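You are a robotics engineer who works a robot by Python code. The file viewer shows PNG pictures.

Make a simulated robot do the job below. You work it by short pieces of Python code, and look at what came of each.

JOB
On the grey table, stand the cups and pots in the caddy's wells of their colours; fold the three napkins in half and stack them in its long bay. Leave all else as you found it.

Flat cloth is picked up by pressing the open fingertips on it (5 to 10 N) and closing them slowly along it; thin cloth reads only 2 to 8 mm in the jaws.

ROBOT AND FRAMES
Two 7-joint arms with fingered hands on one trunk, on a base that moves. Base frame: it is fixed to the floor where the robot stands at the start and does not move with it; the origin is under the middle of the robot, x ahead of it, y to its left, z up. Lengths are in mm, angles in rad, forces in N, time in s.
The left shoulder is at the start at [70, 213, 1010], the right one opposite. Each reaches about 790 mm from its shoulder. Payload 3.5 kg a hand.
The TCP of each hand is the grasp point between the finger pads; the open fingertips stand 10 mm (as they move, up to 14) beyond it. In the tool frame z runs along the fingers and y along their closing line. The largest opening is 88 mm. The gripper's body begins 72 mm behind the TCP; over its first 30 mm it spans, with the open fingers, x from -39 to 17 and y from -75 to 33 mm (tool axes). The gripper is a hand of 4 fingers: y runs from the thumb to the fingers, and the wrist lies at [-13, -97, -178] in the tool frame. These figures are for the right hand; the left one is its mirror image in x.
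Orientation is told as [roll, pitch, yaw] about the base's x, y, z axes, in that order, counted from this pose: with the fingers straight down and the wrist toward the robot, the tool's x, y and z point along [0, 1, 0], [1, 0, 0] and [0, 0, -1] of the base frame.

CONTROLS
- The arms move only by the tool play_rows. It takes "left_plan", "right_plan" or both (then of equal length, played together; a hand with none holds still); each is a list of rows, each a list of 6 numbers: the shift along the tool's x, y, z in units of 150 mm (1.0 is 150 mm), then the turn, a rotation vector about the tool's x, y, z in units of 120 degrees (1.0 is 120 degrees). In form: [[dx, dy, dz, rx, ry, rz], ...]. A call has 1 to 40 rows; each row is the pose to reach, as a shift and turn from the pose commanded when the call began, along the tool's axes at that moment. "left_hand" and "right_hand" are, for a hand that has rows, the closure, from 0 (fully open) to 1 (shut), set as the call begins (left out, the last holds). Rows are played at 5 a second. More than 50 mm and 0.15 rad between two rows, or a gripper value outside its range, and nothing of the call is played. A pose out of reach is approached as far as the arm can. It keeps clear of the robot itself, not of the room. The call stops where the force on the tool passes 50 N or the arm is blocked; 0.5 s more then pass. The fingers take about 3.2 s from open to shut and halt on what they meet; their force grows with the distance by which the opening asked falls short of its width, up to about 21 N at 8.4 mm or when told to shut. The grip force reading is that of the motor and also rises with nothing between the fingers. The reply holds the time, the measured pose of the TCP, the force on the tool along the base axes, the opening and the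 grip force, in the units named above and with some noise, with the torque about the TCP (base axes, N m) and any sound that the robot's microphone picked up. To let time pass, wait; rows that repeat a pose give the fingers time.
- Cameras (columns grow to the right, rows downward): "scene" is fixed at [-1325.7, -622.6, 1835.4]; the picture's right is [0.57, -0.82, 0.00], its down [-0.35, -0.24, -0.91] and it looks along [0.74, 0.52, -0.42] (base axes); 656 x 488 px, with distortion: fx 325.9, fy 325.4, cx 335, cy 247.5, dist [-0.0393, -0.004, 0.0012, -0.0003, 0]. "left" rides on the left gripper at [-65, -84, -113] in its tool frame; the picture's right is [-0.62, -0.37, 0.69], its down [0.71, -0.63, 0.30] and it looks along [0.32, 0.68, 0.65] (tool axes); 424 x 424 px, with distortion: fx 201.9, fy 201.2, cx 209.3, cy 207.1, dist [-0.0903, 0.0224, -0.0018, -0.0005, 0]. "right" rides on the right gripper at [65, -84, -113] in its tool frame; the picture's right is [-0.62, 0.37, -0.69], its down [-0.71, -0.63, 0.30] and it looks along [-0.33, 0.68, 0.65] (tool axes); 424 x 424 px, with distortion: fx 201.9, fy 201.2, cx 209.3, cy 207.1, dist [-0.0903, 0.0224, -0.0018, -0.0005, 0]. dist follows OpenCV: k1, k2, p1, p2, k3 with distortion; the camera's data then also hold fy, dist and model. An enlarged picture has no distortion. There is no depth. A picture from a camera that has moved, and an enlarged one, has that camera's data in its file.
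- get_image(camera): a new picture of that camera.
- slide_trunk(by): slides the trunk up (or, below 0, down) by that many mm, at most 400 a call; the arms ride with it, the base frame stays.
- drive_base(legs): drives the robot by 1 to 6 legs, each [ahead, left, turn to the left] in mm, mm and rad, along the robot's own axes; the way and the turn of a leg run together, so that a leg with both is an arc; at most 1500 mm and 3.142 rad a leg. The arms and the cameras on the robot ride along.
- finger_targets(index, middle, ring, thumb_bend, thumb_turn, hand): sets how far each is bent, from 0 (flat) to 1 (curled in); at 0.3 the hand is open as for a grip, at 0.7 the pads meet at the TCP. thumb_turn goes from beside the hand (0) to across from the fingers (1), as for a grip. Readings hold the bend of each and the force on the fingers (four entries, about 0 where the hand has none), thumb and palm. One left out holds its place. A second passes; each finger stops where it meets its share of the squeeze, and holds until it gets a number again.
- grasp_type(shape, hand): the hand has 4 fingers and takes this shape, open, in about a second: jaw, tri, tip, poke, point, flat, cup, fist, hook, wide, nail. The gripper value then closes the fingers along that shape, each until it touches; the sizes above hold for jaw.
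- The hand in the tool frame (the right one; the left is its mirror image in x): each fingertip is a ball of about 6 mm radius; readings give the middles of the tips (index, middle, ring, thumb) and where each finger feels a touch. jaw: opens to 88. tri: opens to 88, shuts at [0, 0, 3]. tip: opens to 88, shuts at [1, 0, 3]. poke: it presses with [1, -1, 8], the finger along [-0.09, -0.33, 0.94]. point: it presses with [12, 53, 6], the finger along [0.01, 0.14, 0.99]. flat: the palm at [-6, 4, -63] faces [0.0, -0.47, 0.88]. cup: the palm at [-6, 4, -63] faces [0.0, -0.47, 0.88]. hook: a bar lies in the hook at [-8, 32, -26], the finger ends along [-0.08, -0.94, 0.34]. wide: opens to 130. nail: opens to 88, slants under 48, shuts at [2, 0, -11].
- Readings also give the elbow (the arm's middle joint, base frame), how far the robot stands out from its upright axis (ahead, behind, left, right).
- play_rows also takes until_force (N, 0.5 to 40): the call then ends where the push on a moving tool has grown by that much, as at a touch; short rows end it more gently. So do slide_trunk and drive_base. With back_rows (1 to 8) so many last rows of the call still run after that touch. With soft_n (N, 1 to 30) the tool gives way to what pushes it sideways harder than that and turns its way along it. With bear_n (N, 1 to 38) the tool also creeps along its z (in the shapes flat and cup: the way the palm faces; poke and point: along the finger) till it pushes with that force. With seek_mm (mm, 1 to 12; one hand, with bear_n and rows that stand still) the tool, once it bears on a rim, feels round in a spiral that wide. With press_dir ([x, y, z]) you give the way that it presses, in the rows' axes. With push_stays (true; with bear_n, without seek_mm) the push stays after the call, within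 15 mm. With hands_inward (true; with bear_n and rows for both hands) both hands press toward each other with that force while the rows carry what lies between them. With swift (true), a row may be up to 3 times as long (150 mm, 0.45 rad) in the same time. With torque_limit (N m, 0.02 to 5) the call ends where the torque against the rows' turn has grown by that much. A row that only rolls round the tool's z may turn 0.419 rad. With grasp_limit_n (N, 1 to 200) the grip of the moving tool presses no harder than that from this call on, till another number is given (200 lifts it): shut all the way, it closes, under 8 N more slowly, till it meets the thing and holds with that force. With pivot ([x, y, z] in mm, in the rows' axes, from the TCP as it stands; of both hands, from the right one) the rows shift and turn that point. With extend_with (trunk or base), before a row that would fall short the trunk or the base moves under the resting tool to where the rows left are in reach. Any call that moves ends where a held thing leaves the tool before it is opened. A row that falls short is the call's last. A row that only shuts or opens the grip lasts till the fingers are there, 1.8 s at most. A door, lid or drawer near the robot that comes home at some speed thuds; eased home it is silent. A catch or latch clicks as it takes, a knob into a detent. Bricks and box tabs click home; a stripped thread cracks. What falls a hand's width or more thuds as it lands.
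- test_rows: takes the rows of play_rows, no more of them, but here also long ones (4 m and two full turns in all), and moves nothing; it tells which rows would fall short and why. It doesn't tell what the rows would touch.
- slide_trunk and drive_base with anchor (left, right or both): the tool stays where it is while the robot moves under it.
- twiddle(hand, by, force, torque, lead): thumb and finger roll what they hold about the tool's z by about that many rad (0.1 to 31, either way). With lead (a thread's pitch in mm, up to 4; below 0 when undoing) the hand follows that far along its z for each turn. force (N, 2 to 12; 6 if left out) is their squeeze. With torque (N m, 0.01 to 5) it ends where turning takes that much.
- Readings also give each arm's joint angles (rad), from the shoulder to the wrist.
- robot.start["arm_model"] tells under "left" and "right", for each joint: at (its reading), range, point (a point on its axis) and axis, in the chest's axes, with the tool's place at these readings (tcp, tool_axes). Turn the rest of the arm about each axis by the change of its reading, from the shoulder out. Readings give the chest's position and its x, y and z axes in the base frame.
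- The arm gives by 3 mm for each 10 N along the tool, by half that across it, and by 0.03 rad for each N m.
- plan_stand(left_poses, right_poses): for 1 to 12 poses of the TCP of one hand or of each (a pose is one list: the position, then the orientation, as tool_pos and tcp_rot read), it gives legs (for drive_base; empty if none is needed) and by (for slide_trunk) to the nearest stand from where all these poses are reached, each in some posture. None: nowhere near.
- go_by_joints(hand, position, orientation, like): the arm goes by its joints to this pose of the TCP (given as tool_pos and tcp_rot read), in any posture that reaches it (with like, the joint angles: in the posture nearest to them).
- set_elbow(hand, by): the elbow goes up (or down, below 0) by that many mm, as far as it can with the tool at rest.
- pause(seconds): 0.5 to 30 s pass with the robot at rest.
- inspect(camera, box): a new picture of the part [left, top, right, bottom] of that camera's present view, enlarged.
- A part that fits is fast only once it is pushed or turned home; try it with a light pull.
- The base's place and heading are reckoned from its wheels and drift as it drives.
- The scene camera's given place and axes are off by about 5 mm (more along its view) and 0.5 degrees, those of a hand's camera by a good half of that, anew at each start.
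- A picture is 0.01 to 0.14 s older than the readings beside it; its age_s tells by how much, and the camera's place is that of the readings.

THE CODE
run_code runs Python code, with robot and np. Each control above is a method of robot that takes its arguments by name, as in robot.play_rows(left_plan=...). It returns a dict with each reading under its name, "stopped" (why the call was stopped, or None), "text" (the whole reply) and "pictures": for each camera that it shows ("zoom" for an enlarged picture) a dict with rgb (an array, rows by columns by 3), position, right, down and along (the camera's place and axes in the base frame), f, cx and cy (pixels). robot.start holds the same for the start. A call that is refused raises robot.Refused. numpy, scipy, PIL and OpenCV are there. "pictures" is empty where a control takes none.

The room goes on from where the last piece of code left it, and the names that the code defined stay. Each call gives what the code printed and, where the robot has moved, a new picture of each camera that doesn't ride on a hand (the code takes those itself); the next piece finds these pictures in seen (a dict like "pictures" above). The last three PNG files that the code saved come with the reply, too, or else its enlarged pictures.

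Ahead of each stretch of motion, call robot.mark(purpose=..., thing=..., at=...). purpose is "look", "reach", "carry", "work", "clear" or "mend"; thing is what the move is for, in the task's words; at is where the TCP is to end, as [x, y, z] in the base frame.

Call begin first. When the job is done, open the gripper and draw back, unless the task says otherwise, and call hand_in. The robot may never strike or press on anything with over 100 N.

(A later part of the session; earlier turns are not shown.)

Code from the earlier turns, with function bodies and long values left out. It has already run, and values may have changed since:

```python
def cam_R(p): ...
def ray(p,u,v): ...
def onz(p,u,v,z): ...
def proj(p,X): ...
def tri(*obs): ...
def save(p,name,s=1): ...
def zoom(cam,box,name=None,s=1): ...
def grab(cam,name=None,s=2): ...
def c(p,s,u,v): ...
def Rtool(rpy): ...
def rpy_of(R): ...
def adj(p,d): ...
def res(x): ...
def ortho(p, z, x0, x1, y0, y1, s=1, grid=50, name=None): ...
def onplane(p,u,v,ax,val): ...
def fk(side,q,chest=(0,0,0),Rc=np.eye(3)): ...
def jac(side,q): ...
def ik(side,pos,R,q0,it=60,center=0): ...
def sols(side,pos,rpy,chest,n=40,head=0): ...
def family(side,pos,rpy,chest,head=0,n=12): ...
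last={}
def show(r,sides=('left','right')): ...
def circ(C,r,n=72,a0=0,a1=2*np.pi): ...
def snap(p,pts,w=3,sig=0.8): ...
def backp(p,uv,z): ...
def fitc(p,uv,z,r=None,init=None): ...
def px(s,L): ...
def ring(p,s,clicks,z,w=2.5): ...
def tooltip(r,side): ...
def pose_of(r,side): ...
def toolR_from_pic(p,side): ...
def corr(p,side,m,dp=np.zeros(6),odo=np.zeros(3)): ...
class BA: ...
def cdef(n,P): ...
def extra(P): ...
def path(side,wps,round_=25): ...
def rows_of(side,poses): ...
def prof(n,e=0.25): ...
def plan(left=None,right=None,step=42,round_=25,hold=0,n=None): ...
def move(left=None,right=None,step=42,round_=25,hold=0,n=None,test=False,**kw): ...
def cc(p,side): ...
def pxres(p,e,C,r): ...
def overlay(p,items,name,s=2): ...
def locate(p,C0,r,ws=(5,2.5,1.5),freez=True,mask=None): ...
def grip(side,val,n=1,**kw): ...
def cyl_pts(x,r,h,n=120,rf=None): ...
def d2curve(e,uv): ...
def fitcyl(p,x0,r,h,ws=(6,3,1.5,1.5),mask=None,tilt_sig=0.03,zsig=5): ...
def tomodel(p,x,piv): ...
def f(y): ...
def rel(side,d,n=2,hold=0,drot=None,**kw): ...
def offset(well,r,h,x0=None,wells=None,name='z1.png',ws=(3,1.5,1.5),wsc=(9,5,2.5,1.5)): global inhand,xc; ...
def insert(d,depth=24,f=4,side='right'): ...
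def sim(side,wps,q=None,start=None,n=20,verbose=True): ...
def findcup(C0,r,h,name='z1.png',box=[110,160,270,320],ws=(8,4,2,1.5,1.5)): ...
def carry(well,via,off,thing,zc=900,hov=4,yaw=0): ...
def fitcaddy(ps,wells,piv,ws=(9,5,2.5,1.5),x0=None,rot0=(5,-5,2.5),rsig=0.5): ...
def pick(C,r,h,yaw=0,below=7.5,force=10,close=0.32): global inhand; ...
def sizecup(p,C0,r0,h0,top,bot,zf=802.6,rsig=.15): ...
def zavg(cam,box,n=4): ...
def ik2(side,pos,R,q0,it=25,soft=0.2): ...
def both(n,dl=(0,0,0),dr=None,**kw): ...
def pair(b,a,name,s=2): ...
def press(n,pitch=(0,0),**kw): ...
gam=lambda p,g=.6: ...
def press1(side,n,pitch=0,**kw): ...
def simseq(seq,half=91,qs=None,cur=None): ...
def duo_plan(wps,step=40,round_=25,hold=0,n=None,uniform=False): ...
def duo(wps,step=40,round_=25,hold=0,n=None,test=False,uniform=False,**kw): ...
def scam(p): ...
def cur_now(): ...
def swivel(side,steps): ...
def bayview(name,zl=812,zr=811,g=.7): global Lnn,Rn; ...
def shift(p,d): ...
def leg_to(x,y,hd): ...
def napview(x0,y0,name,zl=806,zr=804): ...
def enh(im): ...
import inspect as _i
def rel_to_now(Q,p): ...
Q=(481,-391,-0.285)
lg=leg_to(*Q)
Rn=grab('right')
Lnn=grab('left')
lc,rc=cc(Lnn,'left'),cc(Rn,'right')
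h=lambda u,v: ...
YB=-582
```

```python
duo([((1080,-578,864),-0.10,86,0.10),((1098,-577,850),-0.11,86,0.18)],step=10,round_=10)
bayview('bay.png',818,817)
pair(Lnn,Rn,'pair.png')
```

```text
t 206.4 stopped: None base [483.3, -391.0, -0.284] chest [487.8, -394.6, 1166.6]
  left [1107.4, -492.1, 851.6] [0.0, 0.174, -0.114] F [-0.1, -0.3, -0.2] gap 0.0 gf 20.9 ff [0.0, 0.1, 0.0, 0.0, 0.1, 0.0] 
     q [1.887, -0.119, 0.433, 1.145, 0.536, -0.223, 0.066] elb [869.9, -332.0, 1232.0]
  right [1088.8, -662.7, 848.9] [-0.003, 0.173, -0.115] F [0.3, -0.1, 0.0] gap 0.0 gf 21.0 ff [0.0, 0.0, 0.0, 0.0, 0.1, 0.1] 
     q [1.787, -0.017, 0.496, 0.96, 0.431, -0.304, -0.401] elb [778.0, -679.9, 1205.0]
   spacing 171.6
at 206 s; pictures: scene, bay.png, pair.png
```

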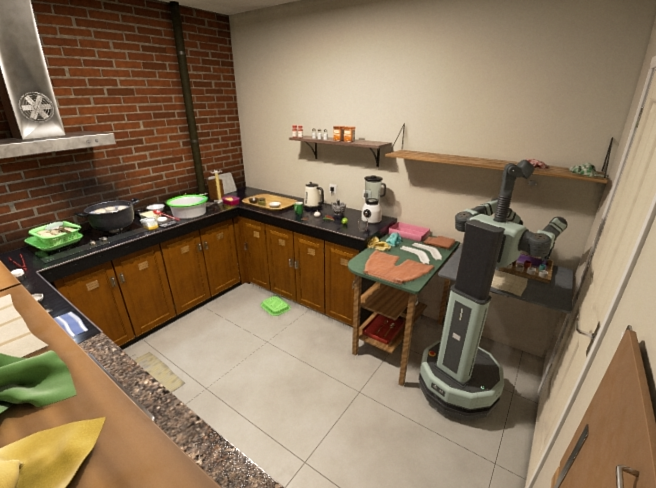

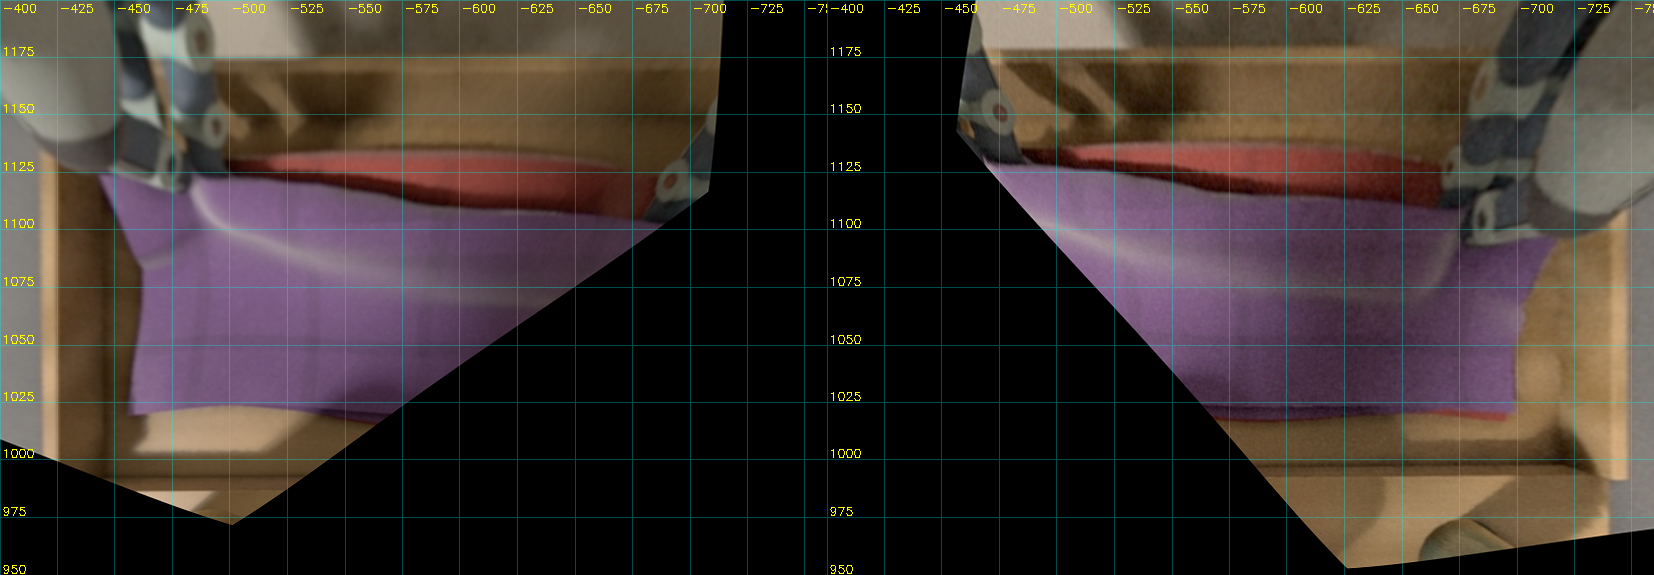

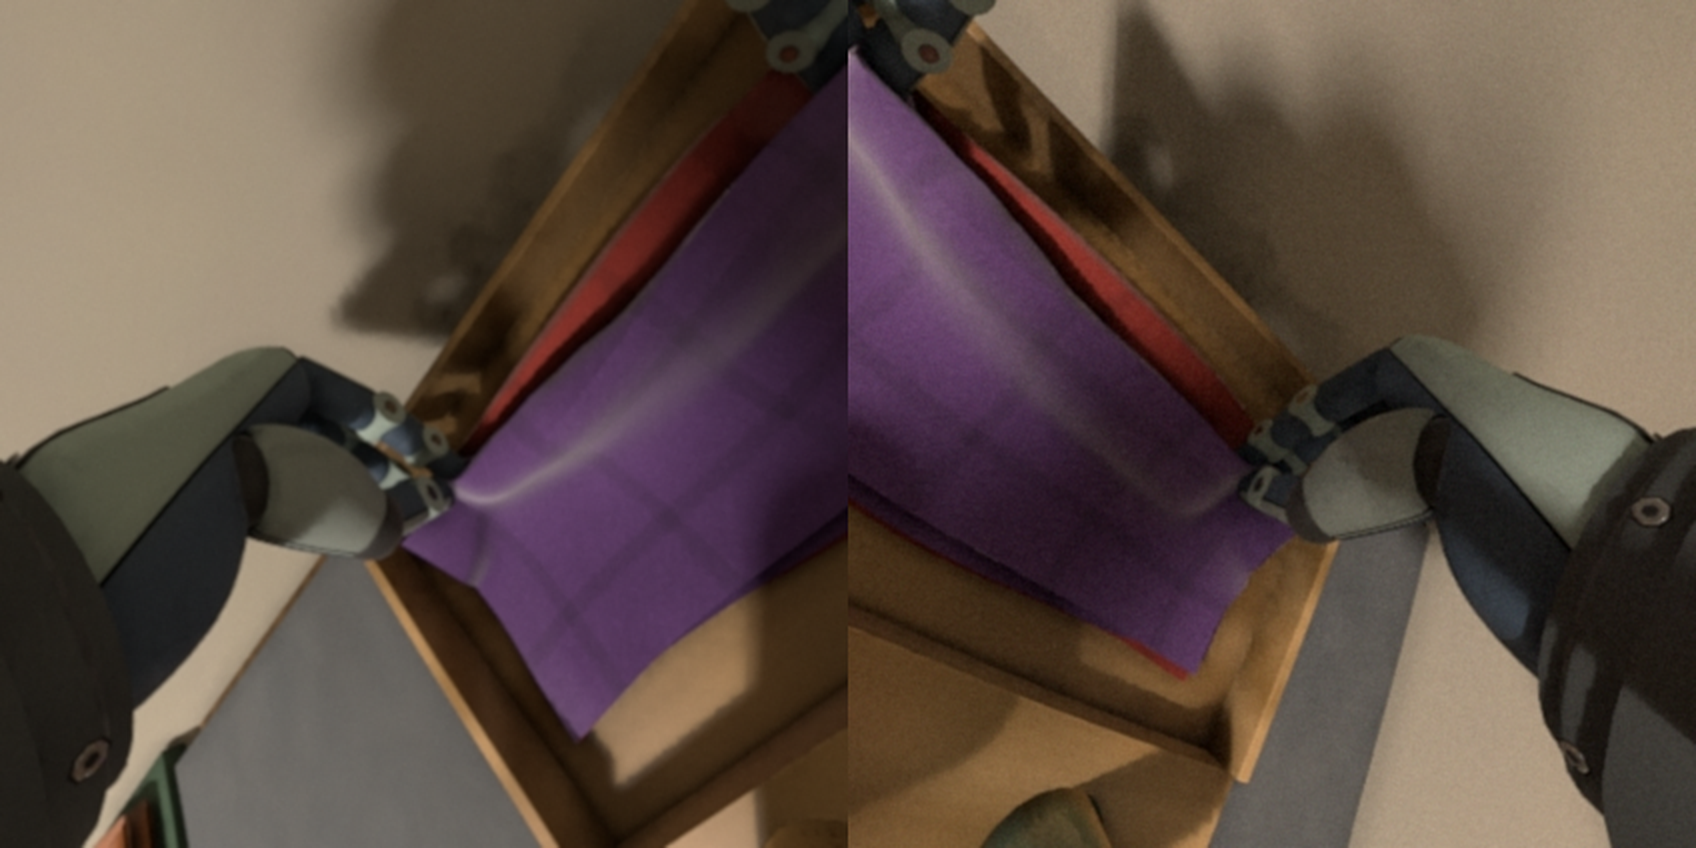

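```python
robot.mark(purpose='clear',thing='purple napkin',at=[1090,-577,915])
both(5,(1,0,-1),left_hand=0.6,right_hand=0.6)
bayview('bay.png',818,817)
pair(Lnn,Rn,'pair.png')
```

```text
t 208.7 stopped: None base [483.3, -391.0, -0.284] chest [487.9, -394.5, 1166.6]
  left [1108.8, -491.9, 850.9] [0.0, 0.174, -0.114] F [-0.1, -0.3, -0.1] gap 36.0 gf 0.0 ff [0.0, 0.0, 0.0, 0.1, 0.1, 0.0] 
     q [1.881, -0.119, 0.429, 1.138, 0.534, -0.227, 0.065] elb [871.1, -332.0, 1231.0]
  right [1090.2, -662.6, 847.8] [-0.003, 0.173, -0.115] F [-0.2, -0.2, -0.2] gap 34.3 gf 0.0 ff [0.0, 0.0, 0.0, 0.0, 0.1, 0.0] 
     q [1.78, -0.021, 0.494, 0.948, 0.429, -0.307, -0.401] elb [779.1, -678.9, 1203.1]
   tips L [[-6.7, 24.0, 3.1], [7.1, 23.4, 2.6], [21.5, -6.2, -46.8], [-0.4, -24.7, 1.9]] 
   tips R [[5.0, 24.2, 2.8], [-9.0, 22.9, 3.3], [-23.2, 23.8, 0.2], [-0.1, -24.0, 3.4]]
at 209 s; pictures: scene, bay.png, pair.png
```

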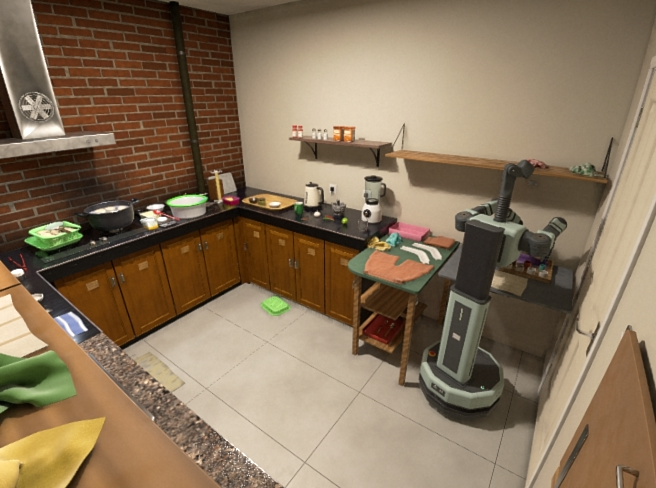

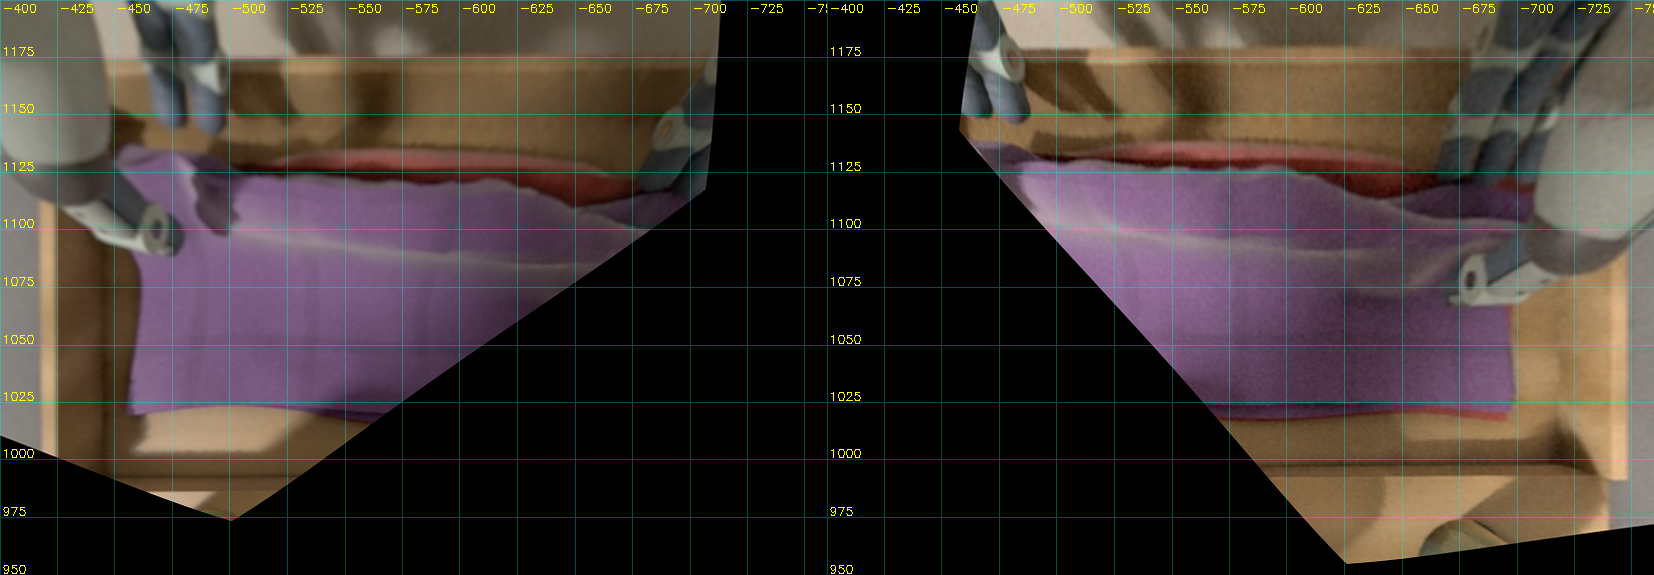

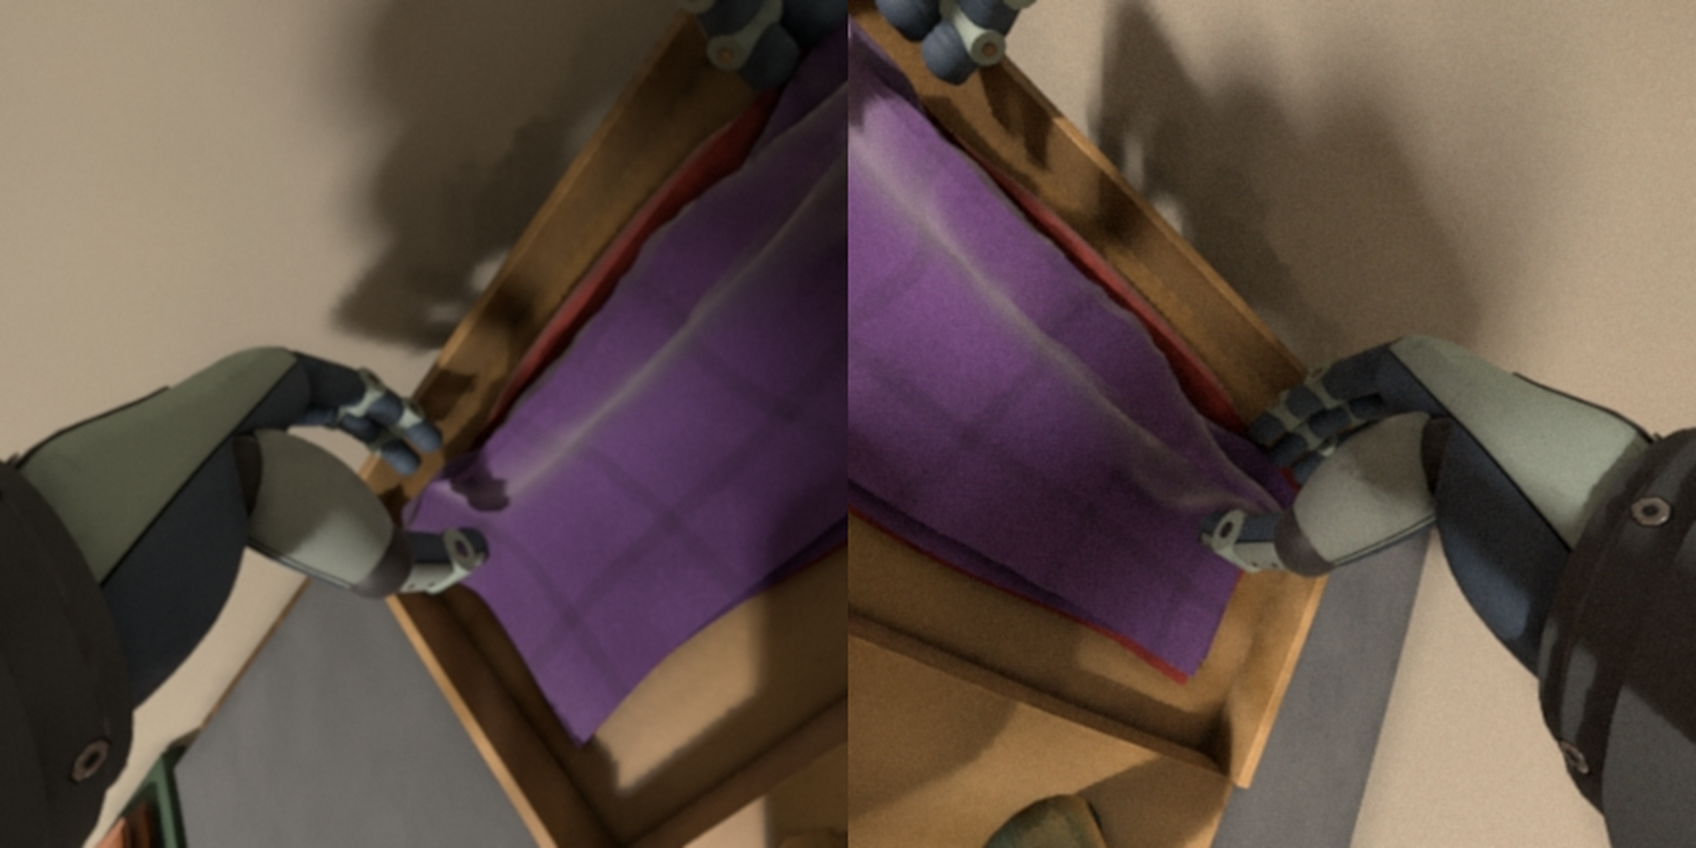

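```python
duo([((1101,-577,885),-0.11,86,0.14),((1075,-577,930),-0.05,90,0.05)],step=22,round_=15)
bayview('bay.png',825,825)
pair(Lnn,Rn,'pair.png')
for P in ((280,-385,-0.2),(270,-390,-0.285),(290,-400,-0.15),(250,-390,-0.25)):
    Pc=(P[0]+4,P[1]-1,1167,P[2]); Qc=(485,-392,1167,-0.285); print(P)
    simseq([('pre',Pc,(740,-492,960)),('hover',Pc,(720,-492,850)),('pinch',Pc,(720,-492,812)),('lift',Pc,(720,-492,975)),('start',Qc,(895,YB,975)),('b',Qc,(1000,YB,923)),('end',Qc,(1105,YB,865))],half=92,cur=cur_now())
```

```text
t 210.3 stopped: None base [483.3, -391.0, -0.284] chest [487.4, -394.4, 1166.4]
  left [1079.5, -486.5, 931.1] [0.002, 0.049, -0.052] F [-0.2, -0.2, 0.0] gap 36.2 gf 0.0 ff [0.1, 0.1, 0.0, 0.0, 0.0, 0.0] 
     q [2.166, -0.093, 0.52, 1.496, 0.651, -0.079, 0.236] elb [843.7, -319.2, 1310.0]
  right [1070.1, -666.9, 928.9] [0.005, 0.052, -0.045] F [-0.3, 0.0, -0.2] gap 34.3 gf 0.0 ff [0.1, 0.0, 0.0, 0.0, 0.1, 0.0] 
     q [2.054, 0.143, 0.56, 1.342, 0.415, -0.131, -0.442] elb [745.1, -718.1, 1282.0]
   spacing 180.7
(280, -385, -0.2)
pre     | l e0.000 mg 0.31 q2 -0.06 q4 2.17 q5 0.79 elb [ 584. -264. 1381.] | r e0.000 mg 0.39 q2 0.30 q4 2.12 q5 0.55 elb [ 506. -718. 1359.]
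hover   | l e0.000 mg 0.17 q2 -0.23 q4 2.11 q5 0.82 elb [ 625. -322. 1297.] | r e0.000 mg 0.39 q2 0.25 q4 2.09 q5 0.45 elb [ 559. -716. 1284.]
pinch   | l e0.000 mg 0.17 q2 -0.23 q4 2.03 q5 0.86 elb [ 641. -324. 1258.] | r e0.000 mg 0.43 q2 0.23 q4 2.02 q5 0.39 elb [ 573. -713. 1252.]
lift    | l e0.000 mg 0.19 q2 -0.02 q4 2.24 q5 0.89 elb [ 580. -253. 1388.] | r e0.000 mg 0.31 q2 0.32 q4 2.21 q5 0.58 elb [ 489. -722. 1373.]
start   | l e0.000 mg 0.21 q2 -0.19 q4 2.12 q5 0.96 elb [ 771. -334. 1381.] | r e0.000 mg 0.30 q2 0.52 q4 2.20 q5 0.48 elb [ 627. -793. 1360.]
b       | l e0.000 mg 0.21 q2 -0.16 q4 1.78 q5 0.82 elb [ 826. -334. 1325.] | r e0.000 mg 0.36 q2 0.33 q4 1.73 q5 0.38 elb [ 709. -762. 1304.]
end     | l e0.000 mg 0.24 q2 -0.16 q4 1.28 q5 0.65 elb [ 863. -340. 1245.] | r e0.000 mg 0.50 q2 0.10 q4 1.05 q5 0.31 elb [ 769. -709. 1210.]
(270, -390, -0.285)
pre     | l e0.000 mg 0.28 q2 0.02 q4 2.23 q5 0.79 elb [ 590. -269. 1385.] | r e0.000 mg 0.52 q2 0.19 q4 2.00 q5 0.54 elb [ 490. -713. 1352.]
hover   | l e0.000 mg 0.25 q2 -0.15 q4 2.17 q5 0.82 elb [ 632. -332. 1300.] | r e0.000 mg 0.51 q2 0.13 q4 1.97 q5 0.44 elb [ 536. -711. 1280.]
pinch   | l e0.000 mg 0.22 q2 -0.18 q4 2.09 q5 0.81 elb [ 643. -344. 1264.] | r e0.000 mg 0.51 q2 0.11 q4 1.90 q5 0.39 elb [ 549. -709. 1248.]
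lift    | l e0.000 mg 0.21 q2 0.02 q4 2.30 q5 0.82 elb [ 574. -267. 1398.] | r e0.000 mg 0.43 q2 0.22 q4 2.09 q5 0.56 elb [ 474. -717. 1366.]
start   | l e0.000 mg 0.17 q2 -0.23 q4 2.12 q5 0.89 elb [ 757. -340. 1387.] | r e0.000 mg 0.31 q2 0.52 q4 2.20 q5 0.48 elb [ 627. -793. 1361.]
b       | l e0.000 mg 0.17 q2 -0.20 q4 1.79 q5 0.75 elb [ 816. -343. 1331.] | r e0.000 mg 0.36 q2 0.33 q4 1.73 q5 0.38 elb [ 709. -762. 1304.]
end     | l e0.000 mg 0.20 q2 -0.19 q4 1.29 q5 0.60 elb [ 858. -348. 1248.] | r e0.000 mg 0.50 q2 0.10 q4 1.05 q5 0.31 elb [ 769. -709. 1210.]
(290, -400, -0.15)
pre     | l e0.000 mg 0.31 q2 -0.07 q4 2.20 q5 0.78 elb [ 585. -268. 1383.] | r e0.000 mg 0.31 q2 0.31 q4 2.20 q5 0.60 elb [ 525. -725. 1365.]
hover   | l e0.000 mg 0.16 q2 -0.24 q4 2.14 q5 0.83 elb [ 630. -322. 1297.] | r e0.000 mg 0.31 q2 0.25 q4 2.16 q5 0.50 elb [ 584. -717. 1287.]
pinch   | l e0.000 mg 0.16 q2 -0.23 q4 2.05 q5 0.88 elb [ 648. -322. 1256.] | r e0.000 mg 0.36 q2 0.23 q4 2.09 q5 0.44 elb [ 598. -714. 1254.]
lift    | l e0.000 mg 0.19 q2 -0.01 q4 2.26 q5 0.91 elb [ 585. -251. 1387.] | r e0.000 mg 0.23 q2 0.33 q4 2.29 q5 0.63 elb [ 509. -728. 1378.]
start   | l e0.000 mg 0.22 q2 -0.18 q4 2.11 q5 0.99 elb [ 776. -331. 1378.] | r e0.000 mg 0.23 q2 0.53 q4 2.20 q5 0.49 elb [ 627. -795. 1359.]
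b       | l e0.000 mg 0.23 q2 -0.14 q4 1.78 q5 0.84 elb [ 830. -330. 1323.] | r e0.000 mg 0.36 q2 0.34 q4 1.73 q5 0.39 elb [ 708. -764. 1303.]
end     | l e0.000 mg 0.26 q2 -0.15 q4 1.27 q5 0.67 elb [ 865. -338. 1243.] | r e0.000 mg 0.50 q2 0.10 q4 1.04 q5 0.32 elb [ 769. -710. 1209.]
(250, -390, -0.25)
pre     | l e0.000 mg 0.32 q2 0.02 q4 2.13 q5 0.76 elb [ 572. -262. 1378.] | r e0.000 mg 0.57 q2 0.20 q4 1.94 q5 0.53 elb [ 482. -711. 1347.]
hover   | l e0.000 mg 0.27 q2 -0.13 q4 2.08 q5 0.77 elb [ 614. -314. 1297.] | r e0.000 mg 0.56 q2 0.16 q4 1.92 q5 0.43 elb [ 526. -709. 1277.]
pinch   | l e0.000 mg 0.24 q2 -0.16 q4 2.00 q5 0.76 elb [ 624. -325. 1263.] | r e0.000 mg 0.53 q2 0.13 q4 1.85 q5 0.38 elb [ 538. -706. 1246.]
lift    | l e0.000 mg 0.26 q2 0.02 q4 2.20 q5 0.79 elb [ 557. -260. 1392.] | r e0.000 mg 0.48 q2 0.23 q4 2.03 q5 0.56 elb [ 467. -715. 1362.]
start   | l e0.000 mg 0.17 q2 -0.23 q4 2.12 q5 0.89 elb [ 757. -340. 1387.] | r e0.000 mg 0.31 q2 0.52 q4 2.20 q5 0.47 elb [ 627. -793. 1361.]
b       | l e0.000 mg 0.18 q2 -0.20 q4 1.79 q5 0.75 elb [ 816. -342. 1331.] | r e0.000 mg 0.36 q2 0.33 q4 1.73 q5 0.38 elb [ 709. -762. 1305.]
end     | l e0.000 mg 0.20 q2 -0.19 q4 1.29 q5 0.60 elb [ 858. -347. 1248.] | r e0.000 mg 0.50 q2 0.10 q4 1.05 q5 0.31 elb [ 769. -709. 1210.]
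at 210 s; pictures: scene, bay.png, pair.png
```

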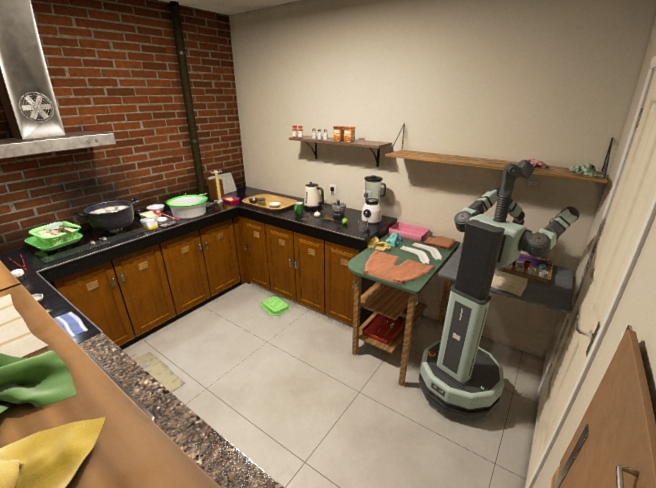

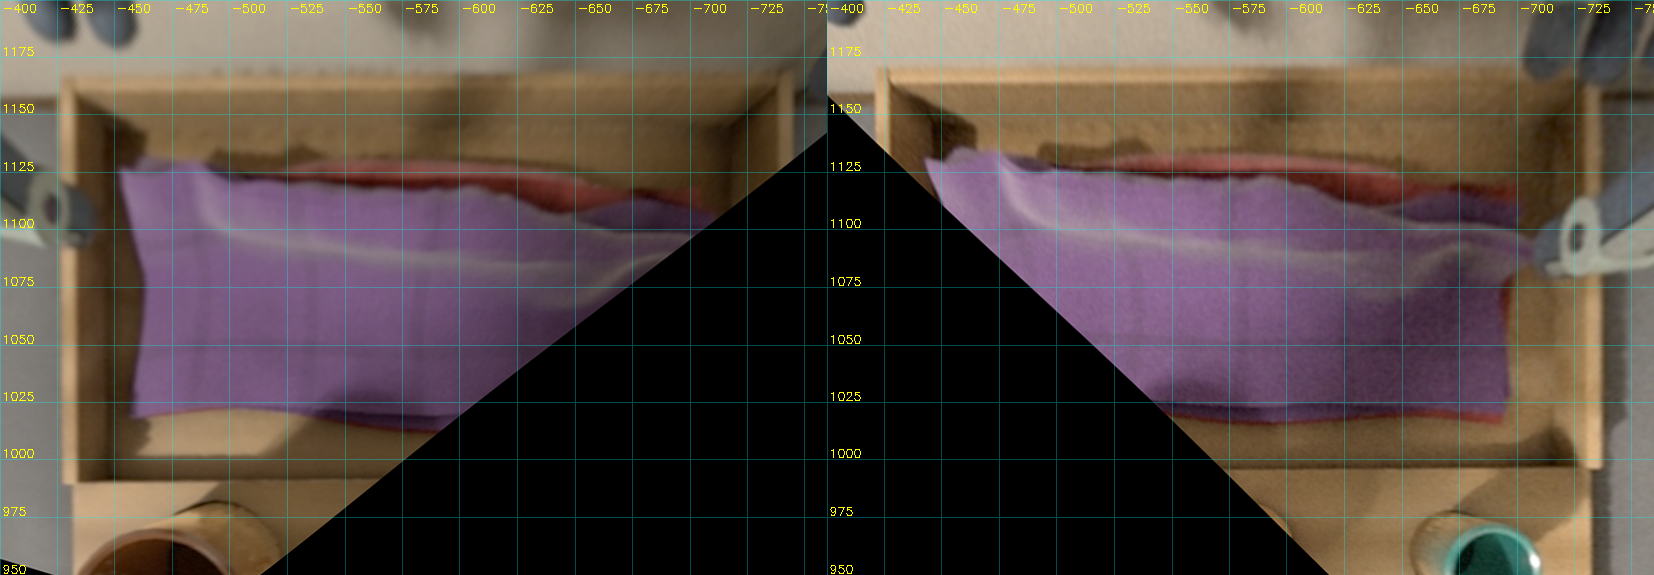

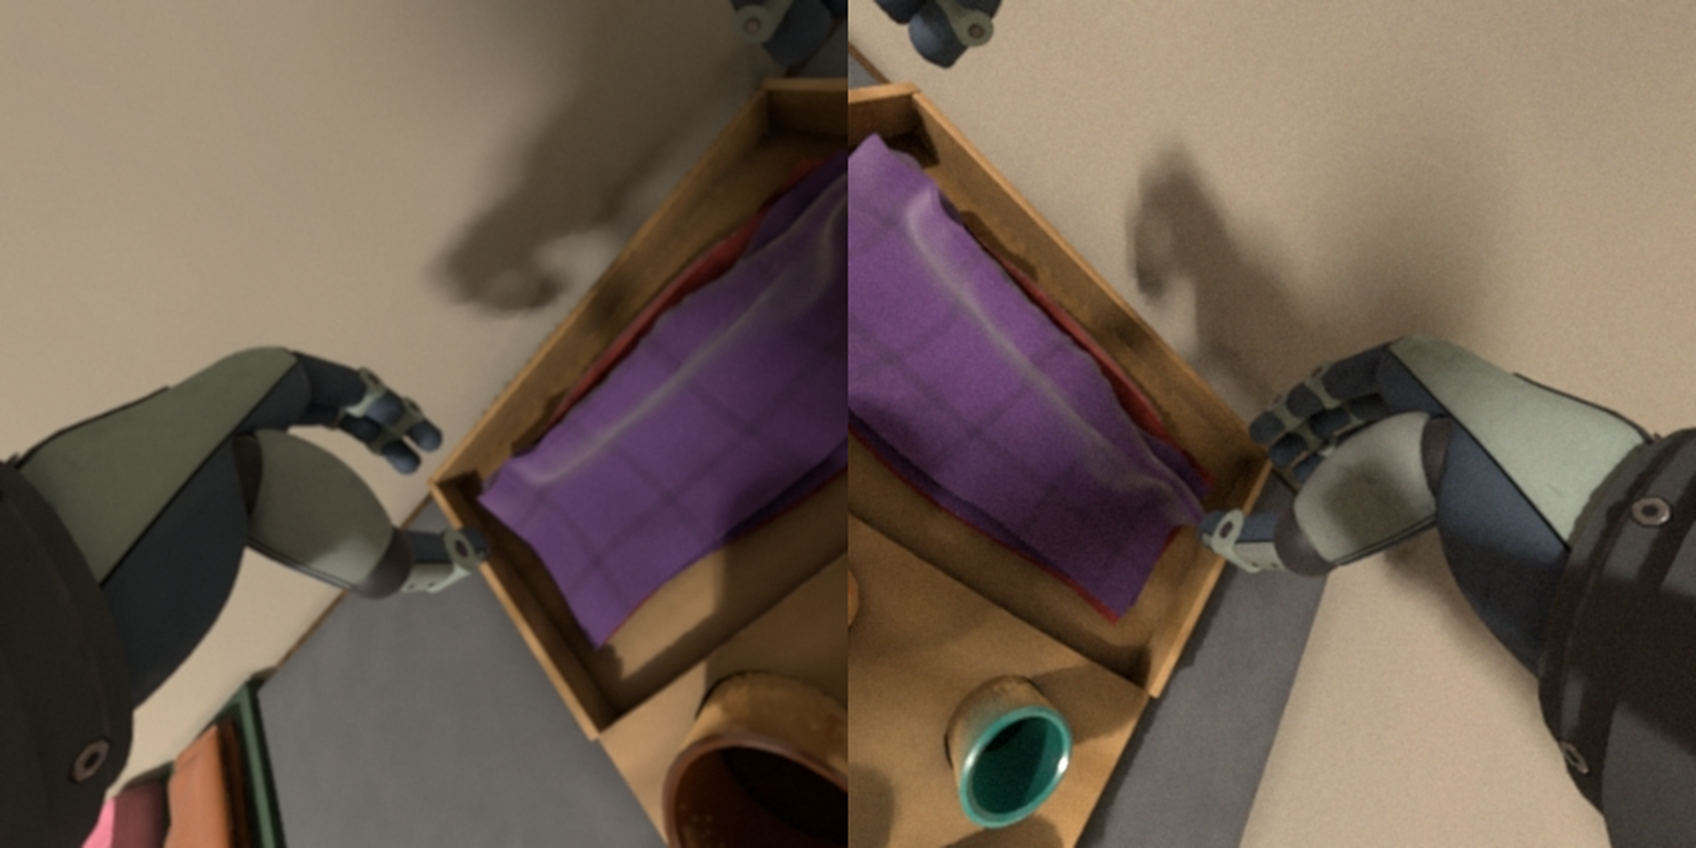

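```python
za=zavg('right',[90,160,240,320],n=4) if 'n' in _i.signature(zavg).parameters else zavg('right',[90,160,240,320])
zb=zavg('left',[320,40,424,170],n=4) if 'n' in _i.signature(zavg).parameters else zavg('left',[320,40,424,170])
print(za['rgb'].shape,zb['rgb'].shape)
save(gam(za),'za.png',2); save(gam(zb),'zb.png',2)
```

```text
(424, 424, 3) (424, 424, 3)
at 210 s; pictures: za.png, zb.png
```

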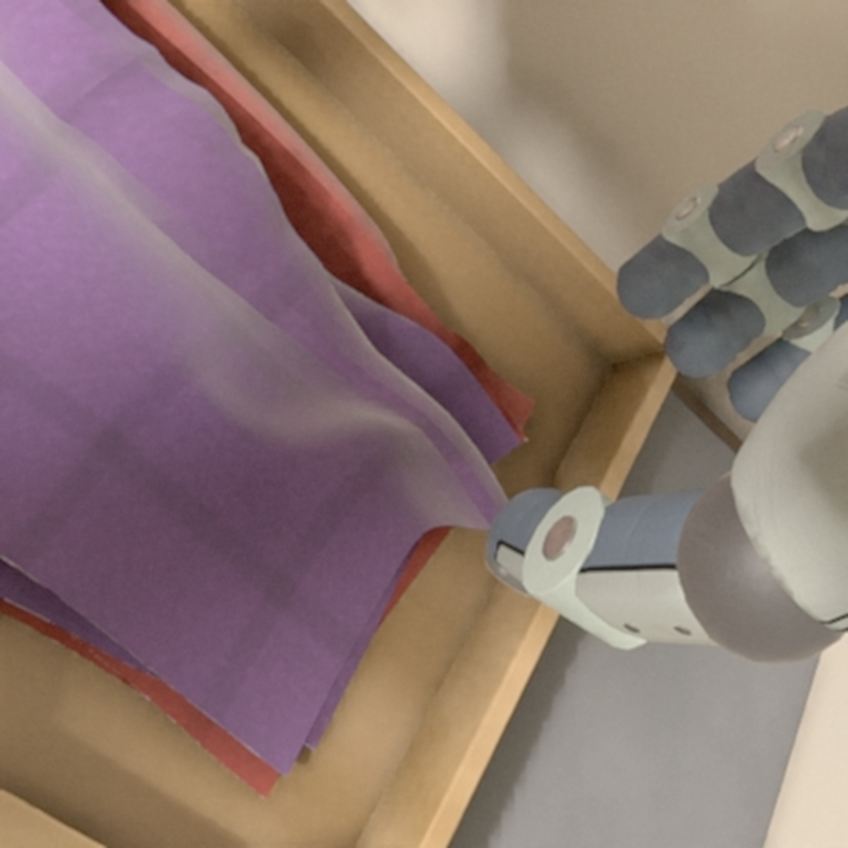

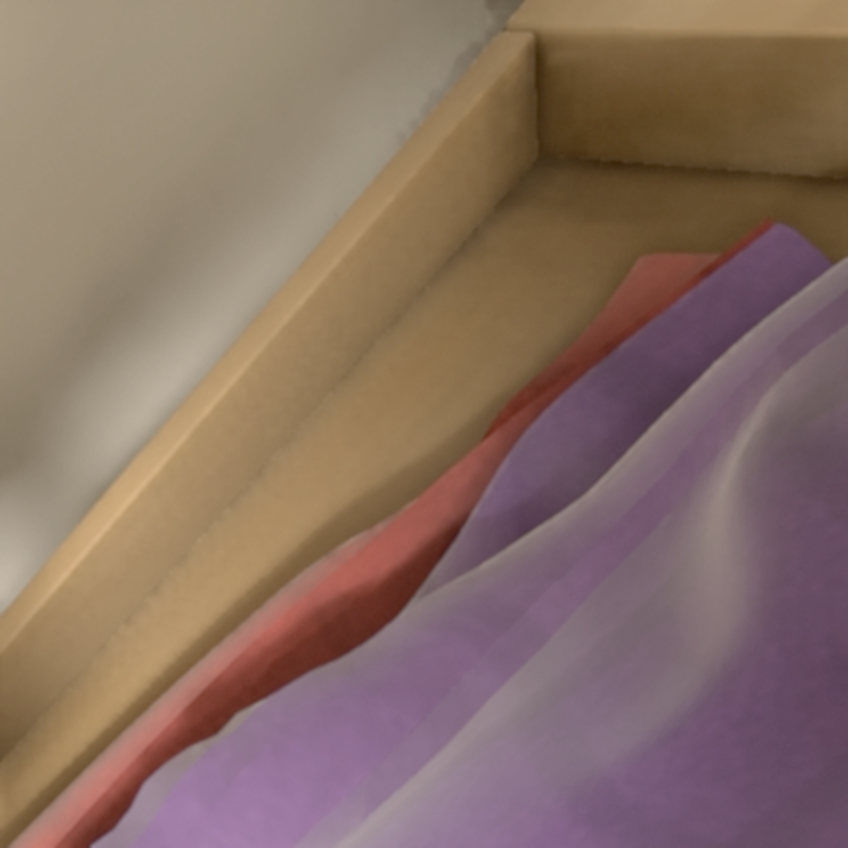

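```python
lc,rc=cc(Lnn,'left'),cc(Rn,'right')
print('left fold corner',tri(c(lc,2,479,497),c(rc,2,876-848,133)))
print('left bump',tri(c(lc,2,512,457),c(rc,2,938-848,190)))
zr_,zl_=cc(za,'right'),cc(zb,'left')
print('far lobe corner',tri(c(zr_,2,522,440),c(zl_,2,782,222)))
print('red lobe',tri(c(zr_,2,533,402),c(zl_,2,772,216)),tri(c(zr_,2,533,402),c(zl_,2,640,256)))
print('valley start',tri(c(zr_,2,333,280),c(zl_,2,412,604)))
print('bay floor corner',tri(c(zr_,2,612,365),c(zl_,2,541,153)),'top inner',tri(c(zr_,2,664,352),c(zl_,2,535,35)))
print('plaid',tri(c(lc,2,675,490),c(rc,2,915-848,355)))
for z in (840,850,860): print(z,onz(*c(zr_,2,500,500),z))
```

```text
left fold corner (array([1105.07, -470.72,  863.84]), [1.4, 1.4])
left bump (array([1106.02, -499.38,  864.7 ]), [0.9, 0.9])
far lobe corner (array([1092.22, -688.19,  856.56]), [1.2, 1.2])
red lobe (array([1085.78, -674.47,  878.32]), [3.8, 3.8]) (array([1112.1 , -694.12,  838.82]), [0.6, 0.6])
valley start (array([1095.04, -635.15,  849.13]), [0.9, 0.9])
bay floor corner (array([1139.63, -710.86,  834.49]), [0.6, 0.6]) top inner (array([1141.1 , -712.55,  853.91]), [0.2, 0.2])
plaid (array([1050.8 , -541.54,  839.06]), [4.6, 4.6])
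840 [1087.07 -699.33  840.  ]
850 [1082.51 -694.51  850.  ]
860 [1077.95 -689.69  860.  ]
at 210 s; pictures: none, as the robot has not moved
```

```python
robot.mark(purpose='work',thing='purple napkin (press the fold flat)',at=[1085,-575,835])
show(robot.grasp_type(shape='jaw',hand='left'),['left'])
move(left=[((1076,-488,872),(0,0.2,0)),((1092,-488,842),(0,0.2,0))],right=[((1055,-662,874),(0,0.2,0)),((1078,-662,839),(0,0.2,0))],step=12,round_=8,left_hand=0.6,right_hand=0.6)
print(last['left_fingertips'],last['right_fingertips'])
bayview('bay.png',820,820)
pair(Lnn,Rn,'pair.png')
```

```text
t 211.2 stopped: None base [483.3, -391.0, -0.284] chest [487.4, -394.6, 1166.4]
  left [1079.4, -487.3, 931.4] [0.004, 0.049, -0.052] F [-0.2, -0.1, 0.0] gap 82.8 gf 0.1 ff [0.0, 0.0, 0.0, 0.1, 0.0, 0.1] 
     q [2.166, -0.094, 0.522, 1.496, 0.653, -0.08, 0.236] elb [843.7, -319.2, 1310.0]
t 213.9 stopped: None base [483.3, -391.0, -0.284] chest [487.8, -394.5, 1166.4]
  left [1091.9, -488.3, 842.0] [-0.002, 0.202, 0.002] F [-0.4, -0.6, -0.2] gap 35.8 gf 0.1 ff [0.0, 0.0, 0.1, 0.0, 0.1, 0.0] 
     q [1.883, -0.131, 0.449, 1.182, 0.595, -0.222, 0.187] elb [868.8, -335.9, 1231.1]
  right [1078.8, -661.9, 839.1] [-0.003, 0.199, -0.002] F [-0.1, -0.3, 0.0] gap 34.3 gf 0.1 ff [0.0, 0.0, 0.1, 0.0, 0.0, 0.0] 
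     q [1.78, 0.007, 0.49, 0.984, 0.38, -0.325, -0.503] elb [777.1, -688.0, 1202.9]
[[-5.3, 23.8, 3.4], [8.8, 23.9, 3.5], [22.5, 24.1, 0.4], [-0.1, -23.8, 2.3]] [[5.0, 24.2, 2.8], [-9.2, 23.5, 2.6], [-23.2, 23.8, 0.2], [-0.1, -24.0, 3.4]]
at 214 s; pictures: scene, bay.png, pair.png
```

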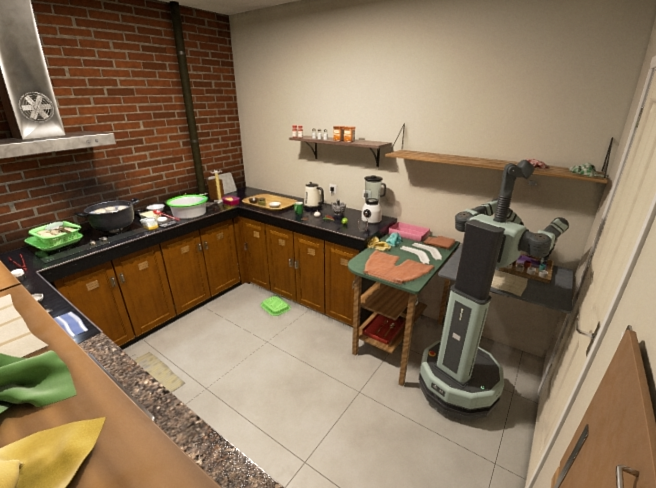

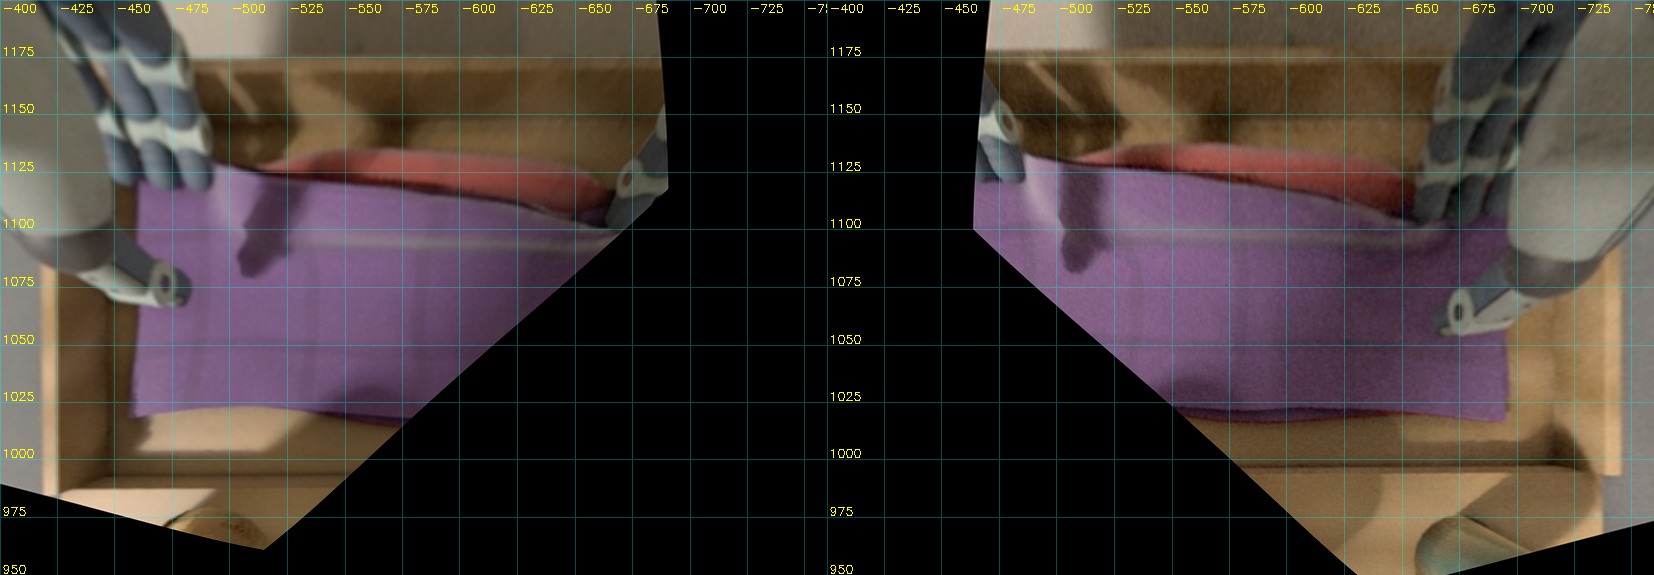

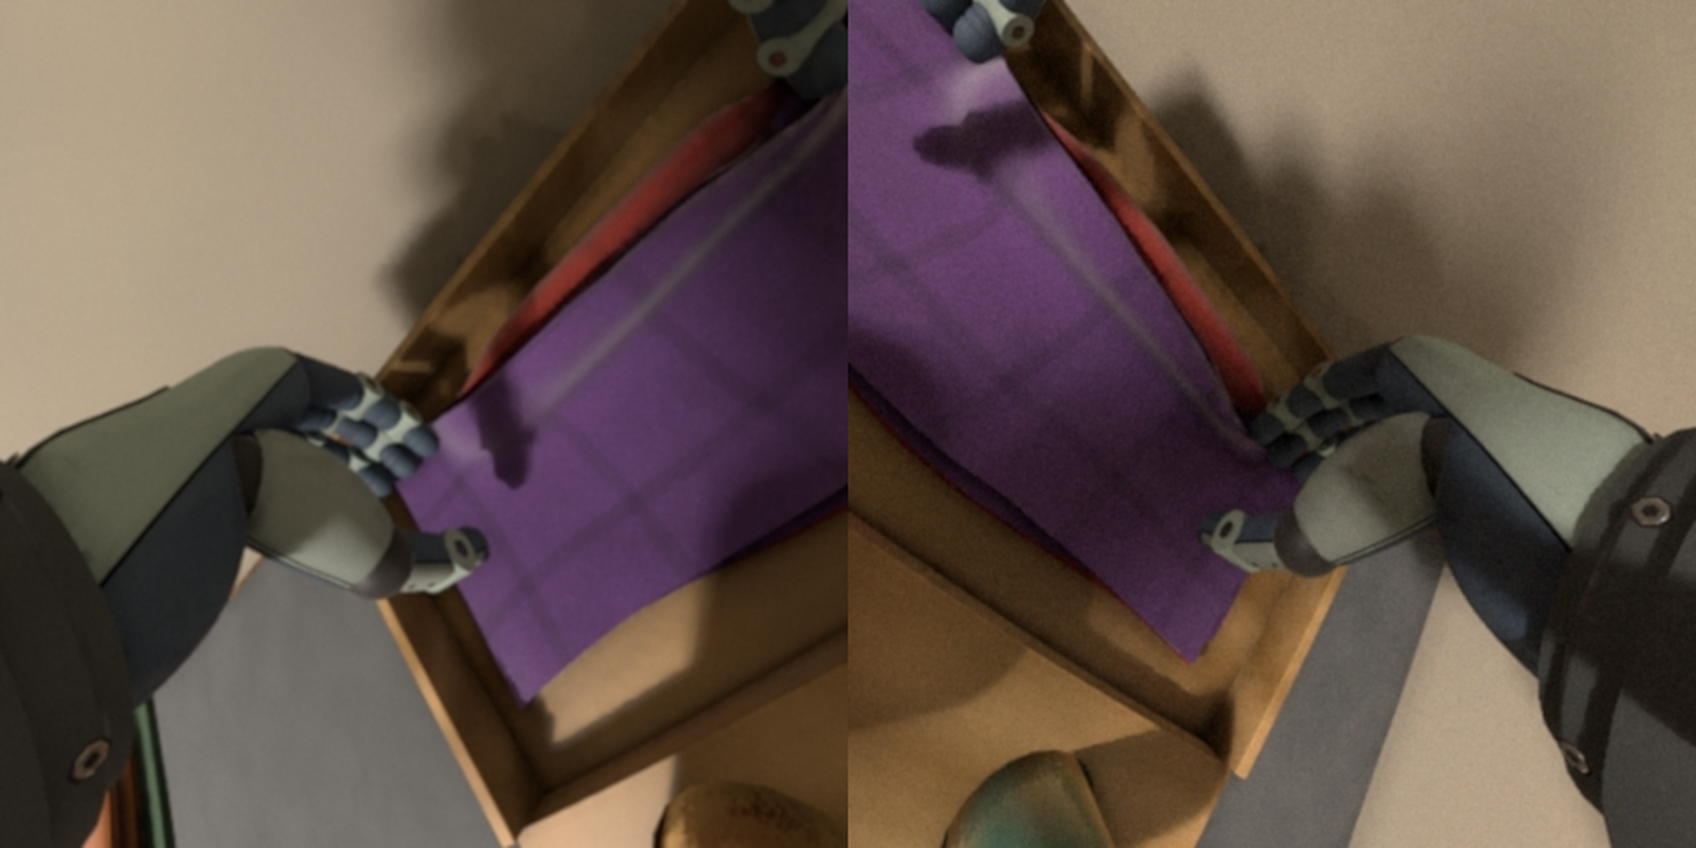

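```python
pd=[float(v) for v in Rtool((0,0.2,0)).T@np.array([0,0,-1.])]; print(pd)
r=press(5,bear_n=4,press_dir=pd)
robot.mark(purpose='clear',thing='purple napkin',at=[1060,-575,935])
duo([((1086,-575,870),-0.07,87,0.16),((1060,-575,935),-0.02,90,0.04)],step=28,round_=15)
bayview('bay.png',825,825)
pair(Lnn,Rn,'pair.png')
```

```text
[0.0, 0.19866933079506124, 0.9800665778412417]
t 215.3 stopped: None base [483.3, -391.0, -0.284] chest [487.7, -394.5, 1166.4]
  left [1091.6, -488.1, 833.4] [-0.002, 0.201, 0.002] F [0.0, -0.5, -0.1] gap 35.8 gf 0.0 ff [0.1, 0.0, 0.0, 0.0, 0.1, 0.0] 
     q [1.861, -0.134, 0.443, 1.169, 0.59, -0.211, 0.188] elb [869.9, -337.1, 1225.1]
  right [1078.5, -662.2, 833.6] [-0.003, 0.199, -0.002] F [0.3, -0.3, 0.5] gap 34.3 gf 0.0 ff [0.0, 0.1, 0.0, 0.0, 0.0, 0.0] 
     q [1.766, 0.005, 0.487, 0.976, 0.375, -0.318, -0.503] elb [777.0, -686.9, 1198.9]
   tips L [[-5.3, 23.8, 3.4], [8.8, 23.9, 3.5], [22.5, 24.1, 0.4], [-0.1, -23.8, 2.3]] 
   tips R [[5.0, 24.2, 2.8], [-9.2, 23.5, 2.6], [-23.2, 23.8, 0.2], [-0.1, -24.0, 3.4]]
    left torque [0.06, -0.03, 0.04] load centre x 60.0 None
    right torque [0.04, -0.01, 0.03] load centre x 20.0 None
t 217.5 stopped: None base [483.3, -391.0, -0.284] chest [487.5, -394.6, 1166.4]
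  left [1061.6, -485.8, 937.0] [-0.001, 0.042, -0.023] F [0.0, -0.3, 0.0] gap 35.8 gf 0.1 ff [0.0, 0.1, 0.1, 0.0, 0.0, 0.1] 
     q [2.213, -0.103, 0.541, 1.583, 0.681, -0.054, 0.318] elb [836.0, -320.0, 1322.2]
  right [1058.3, -665.0, 933.4] [0.0, 0.044, -0.026] F [-0.2, 0.0, 0.2] gap 34.3 gf 0.0 ff [0.1, 0.0, 0.0, 0.0, 0.0, 0.0] 
     q [2.101, 0.157, 0.539, 1.429, 0.389, -0.096, -0.431] elb [737.9, -721.0, 1294.0]
   spacing 179.3
at 218 s; pictures: scene, bay.png, pair.png
```

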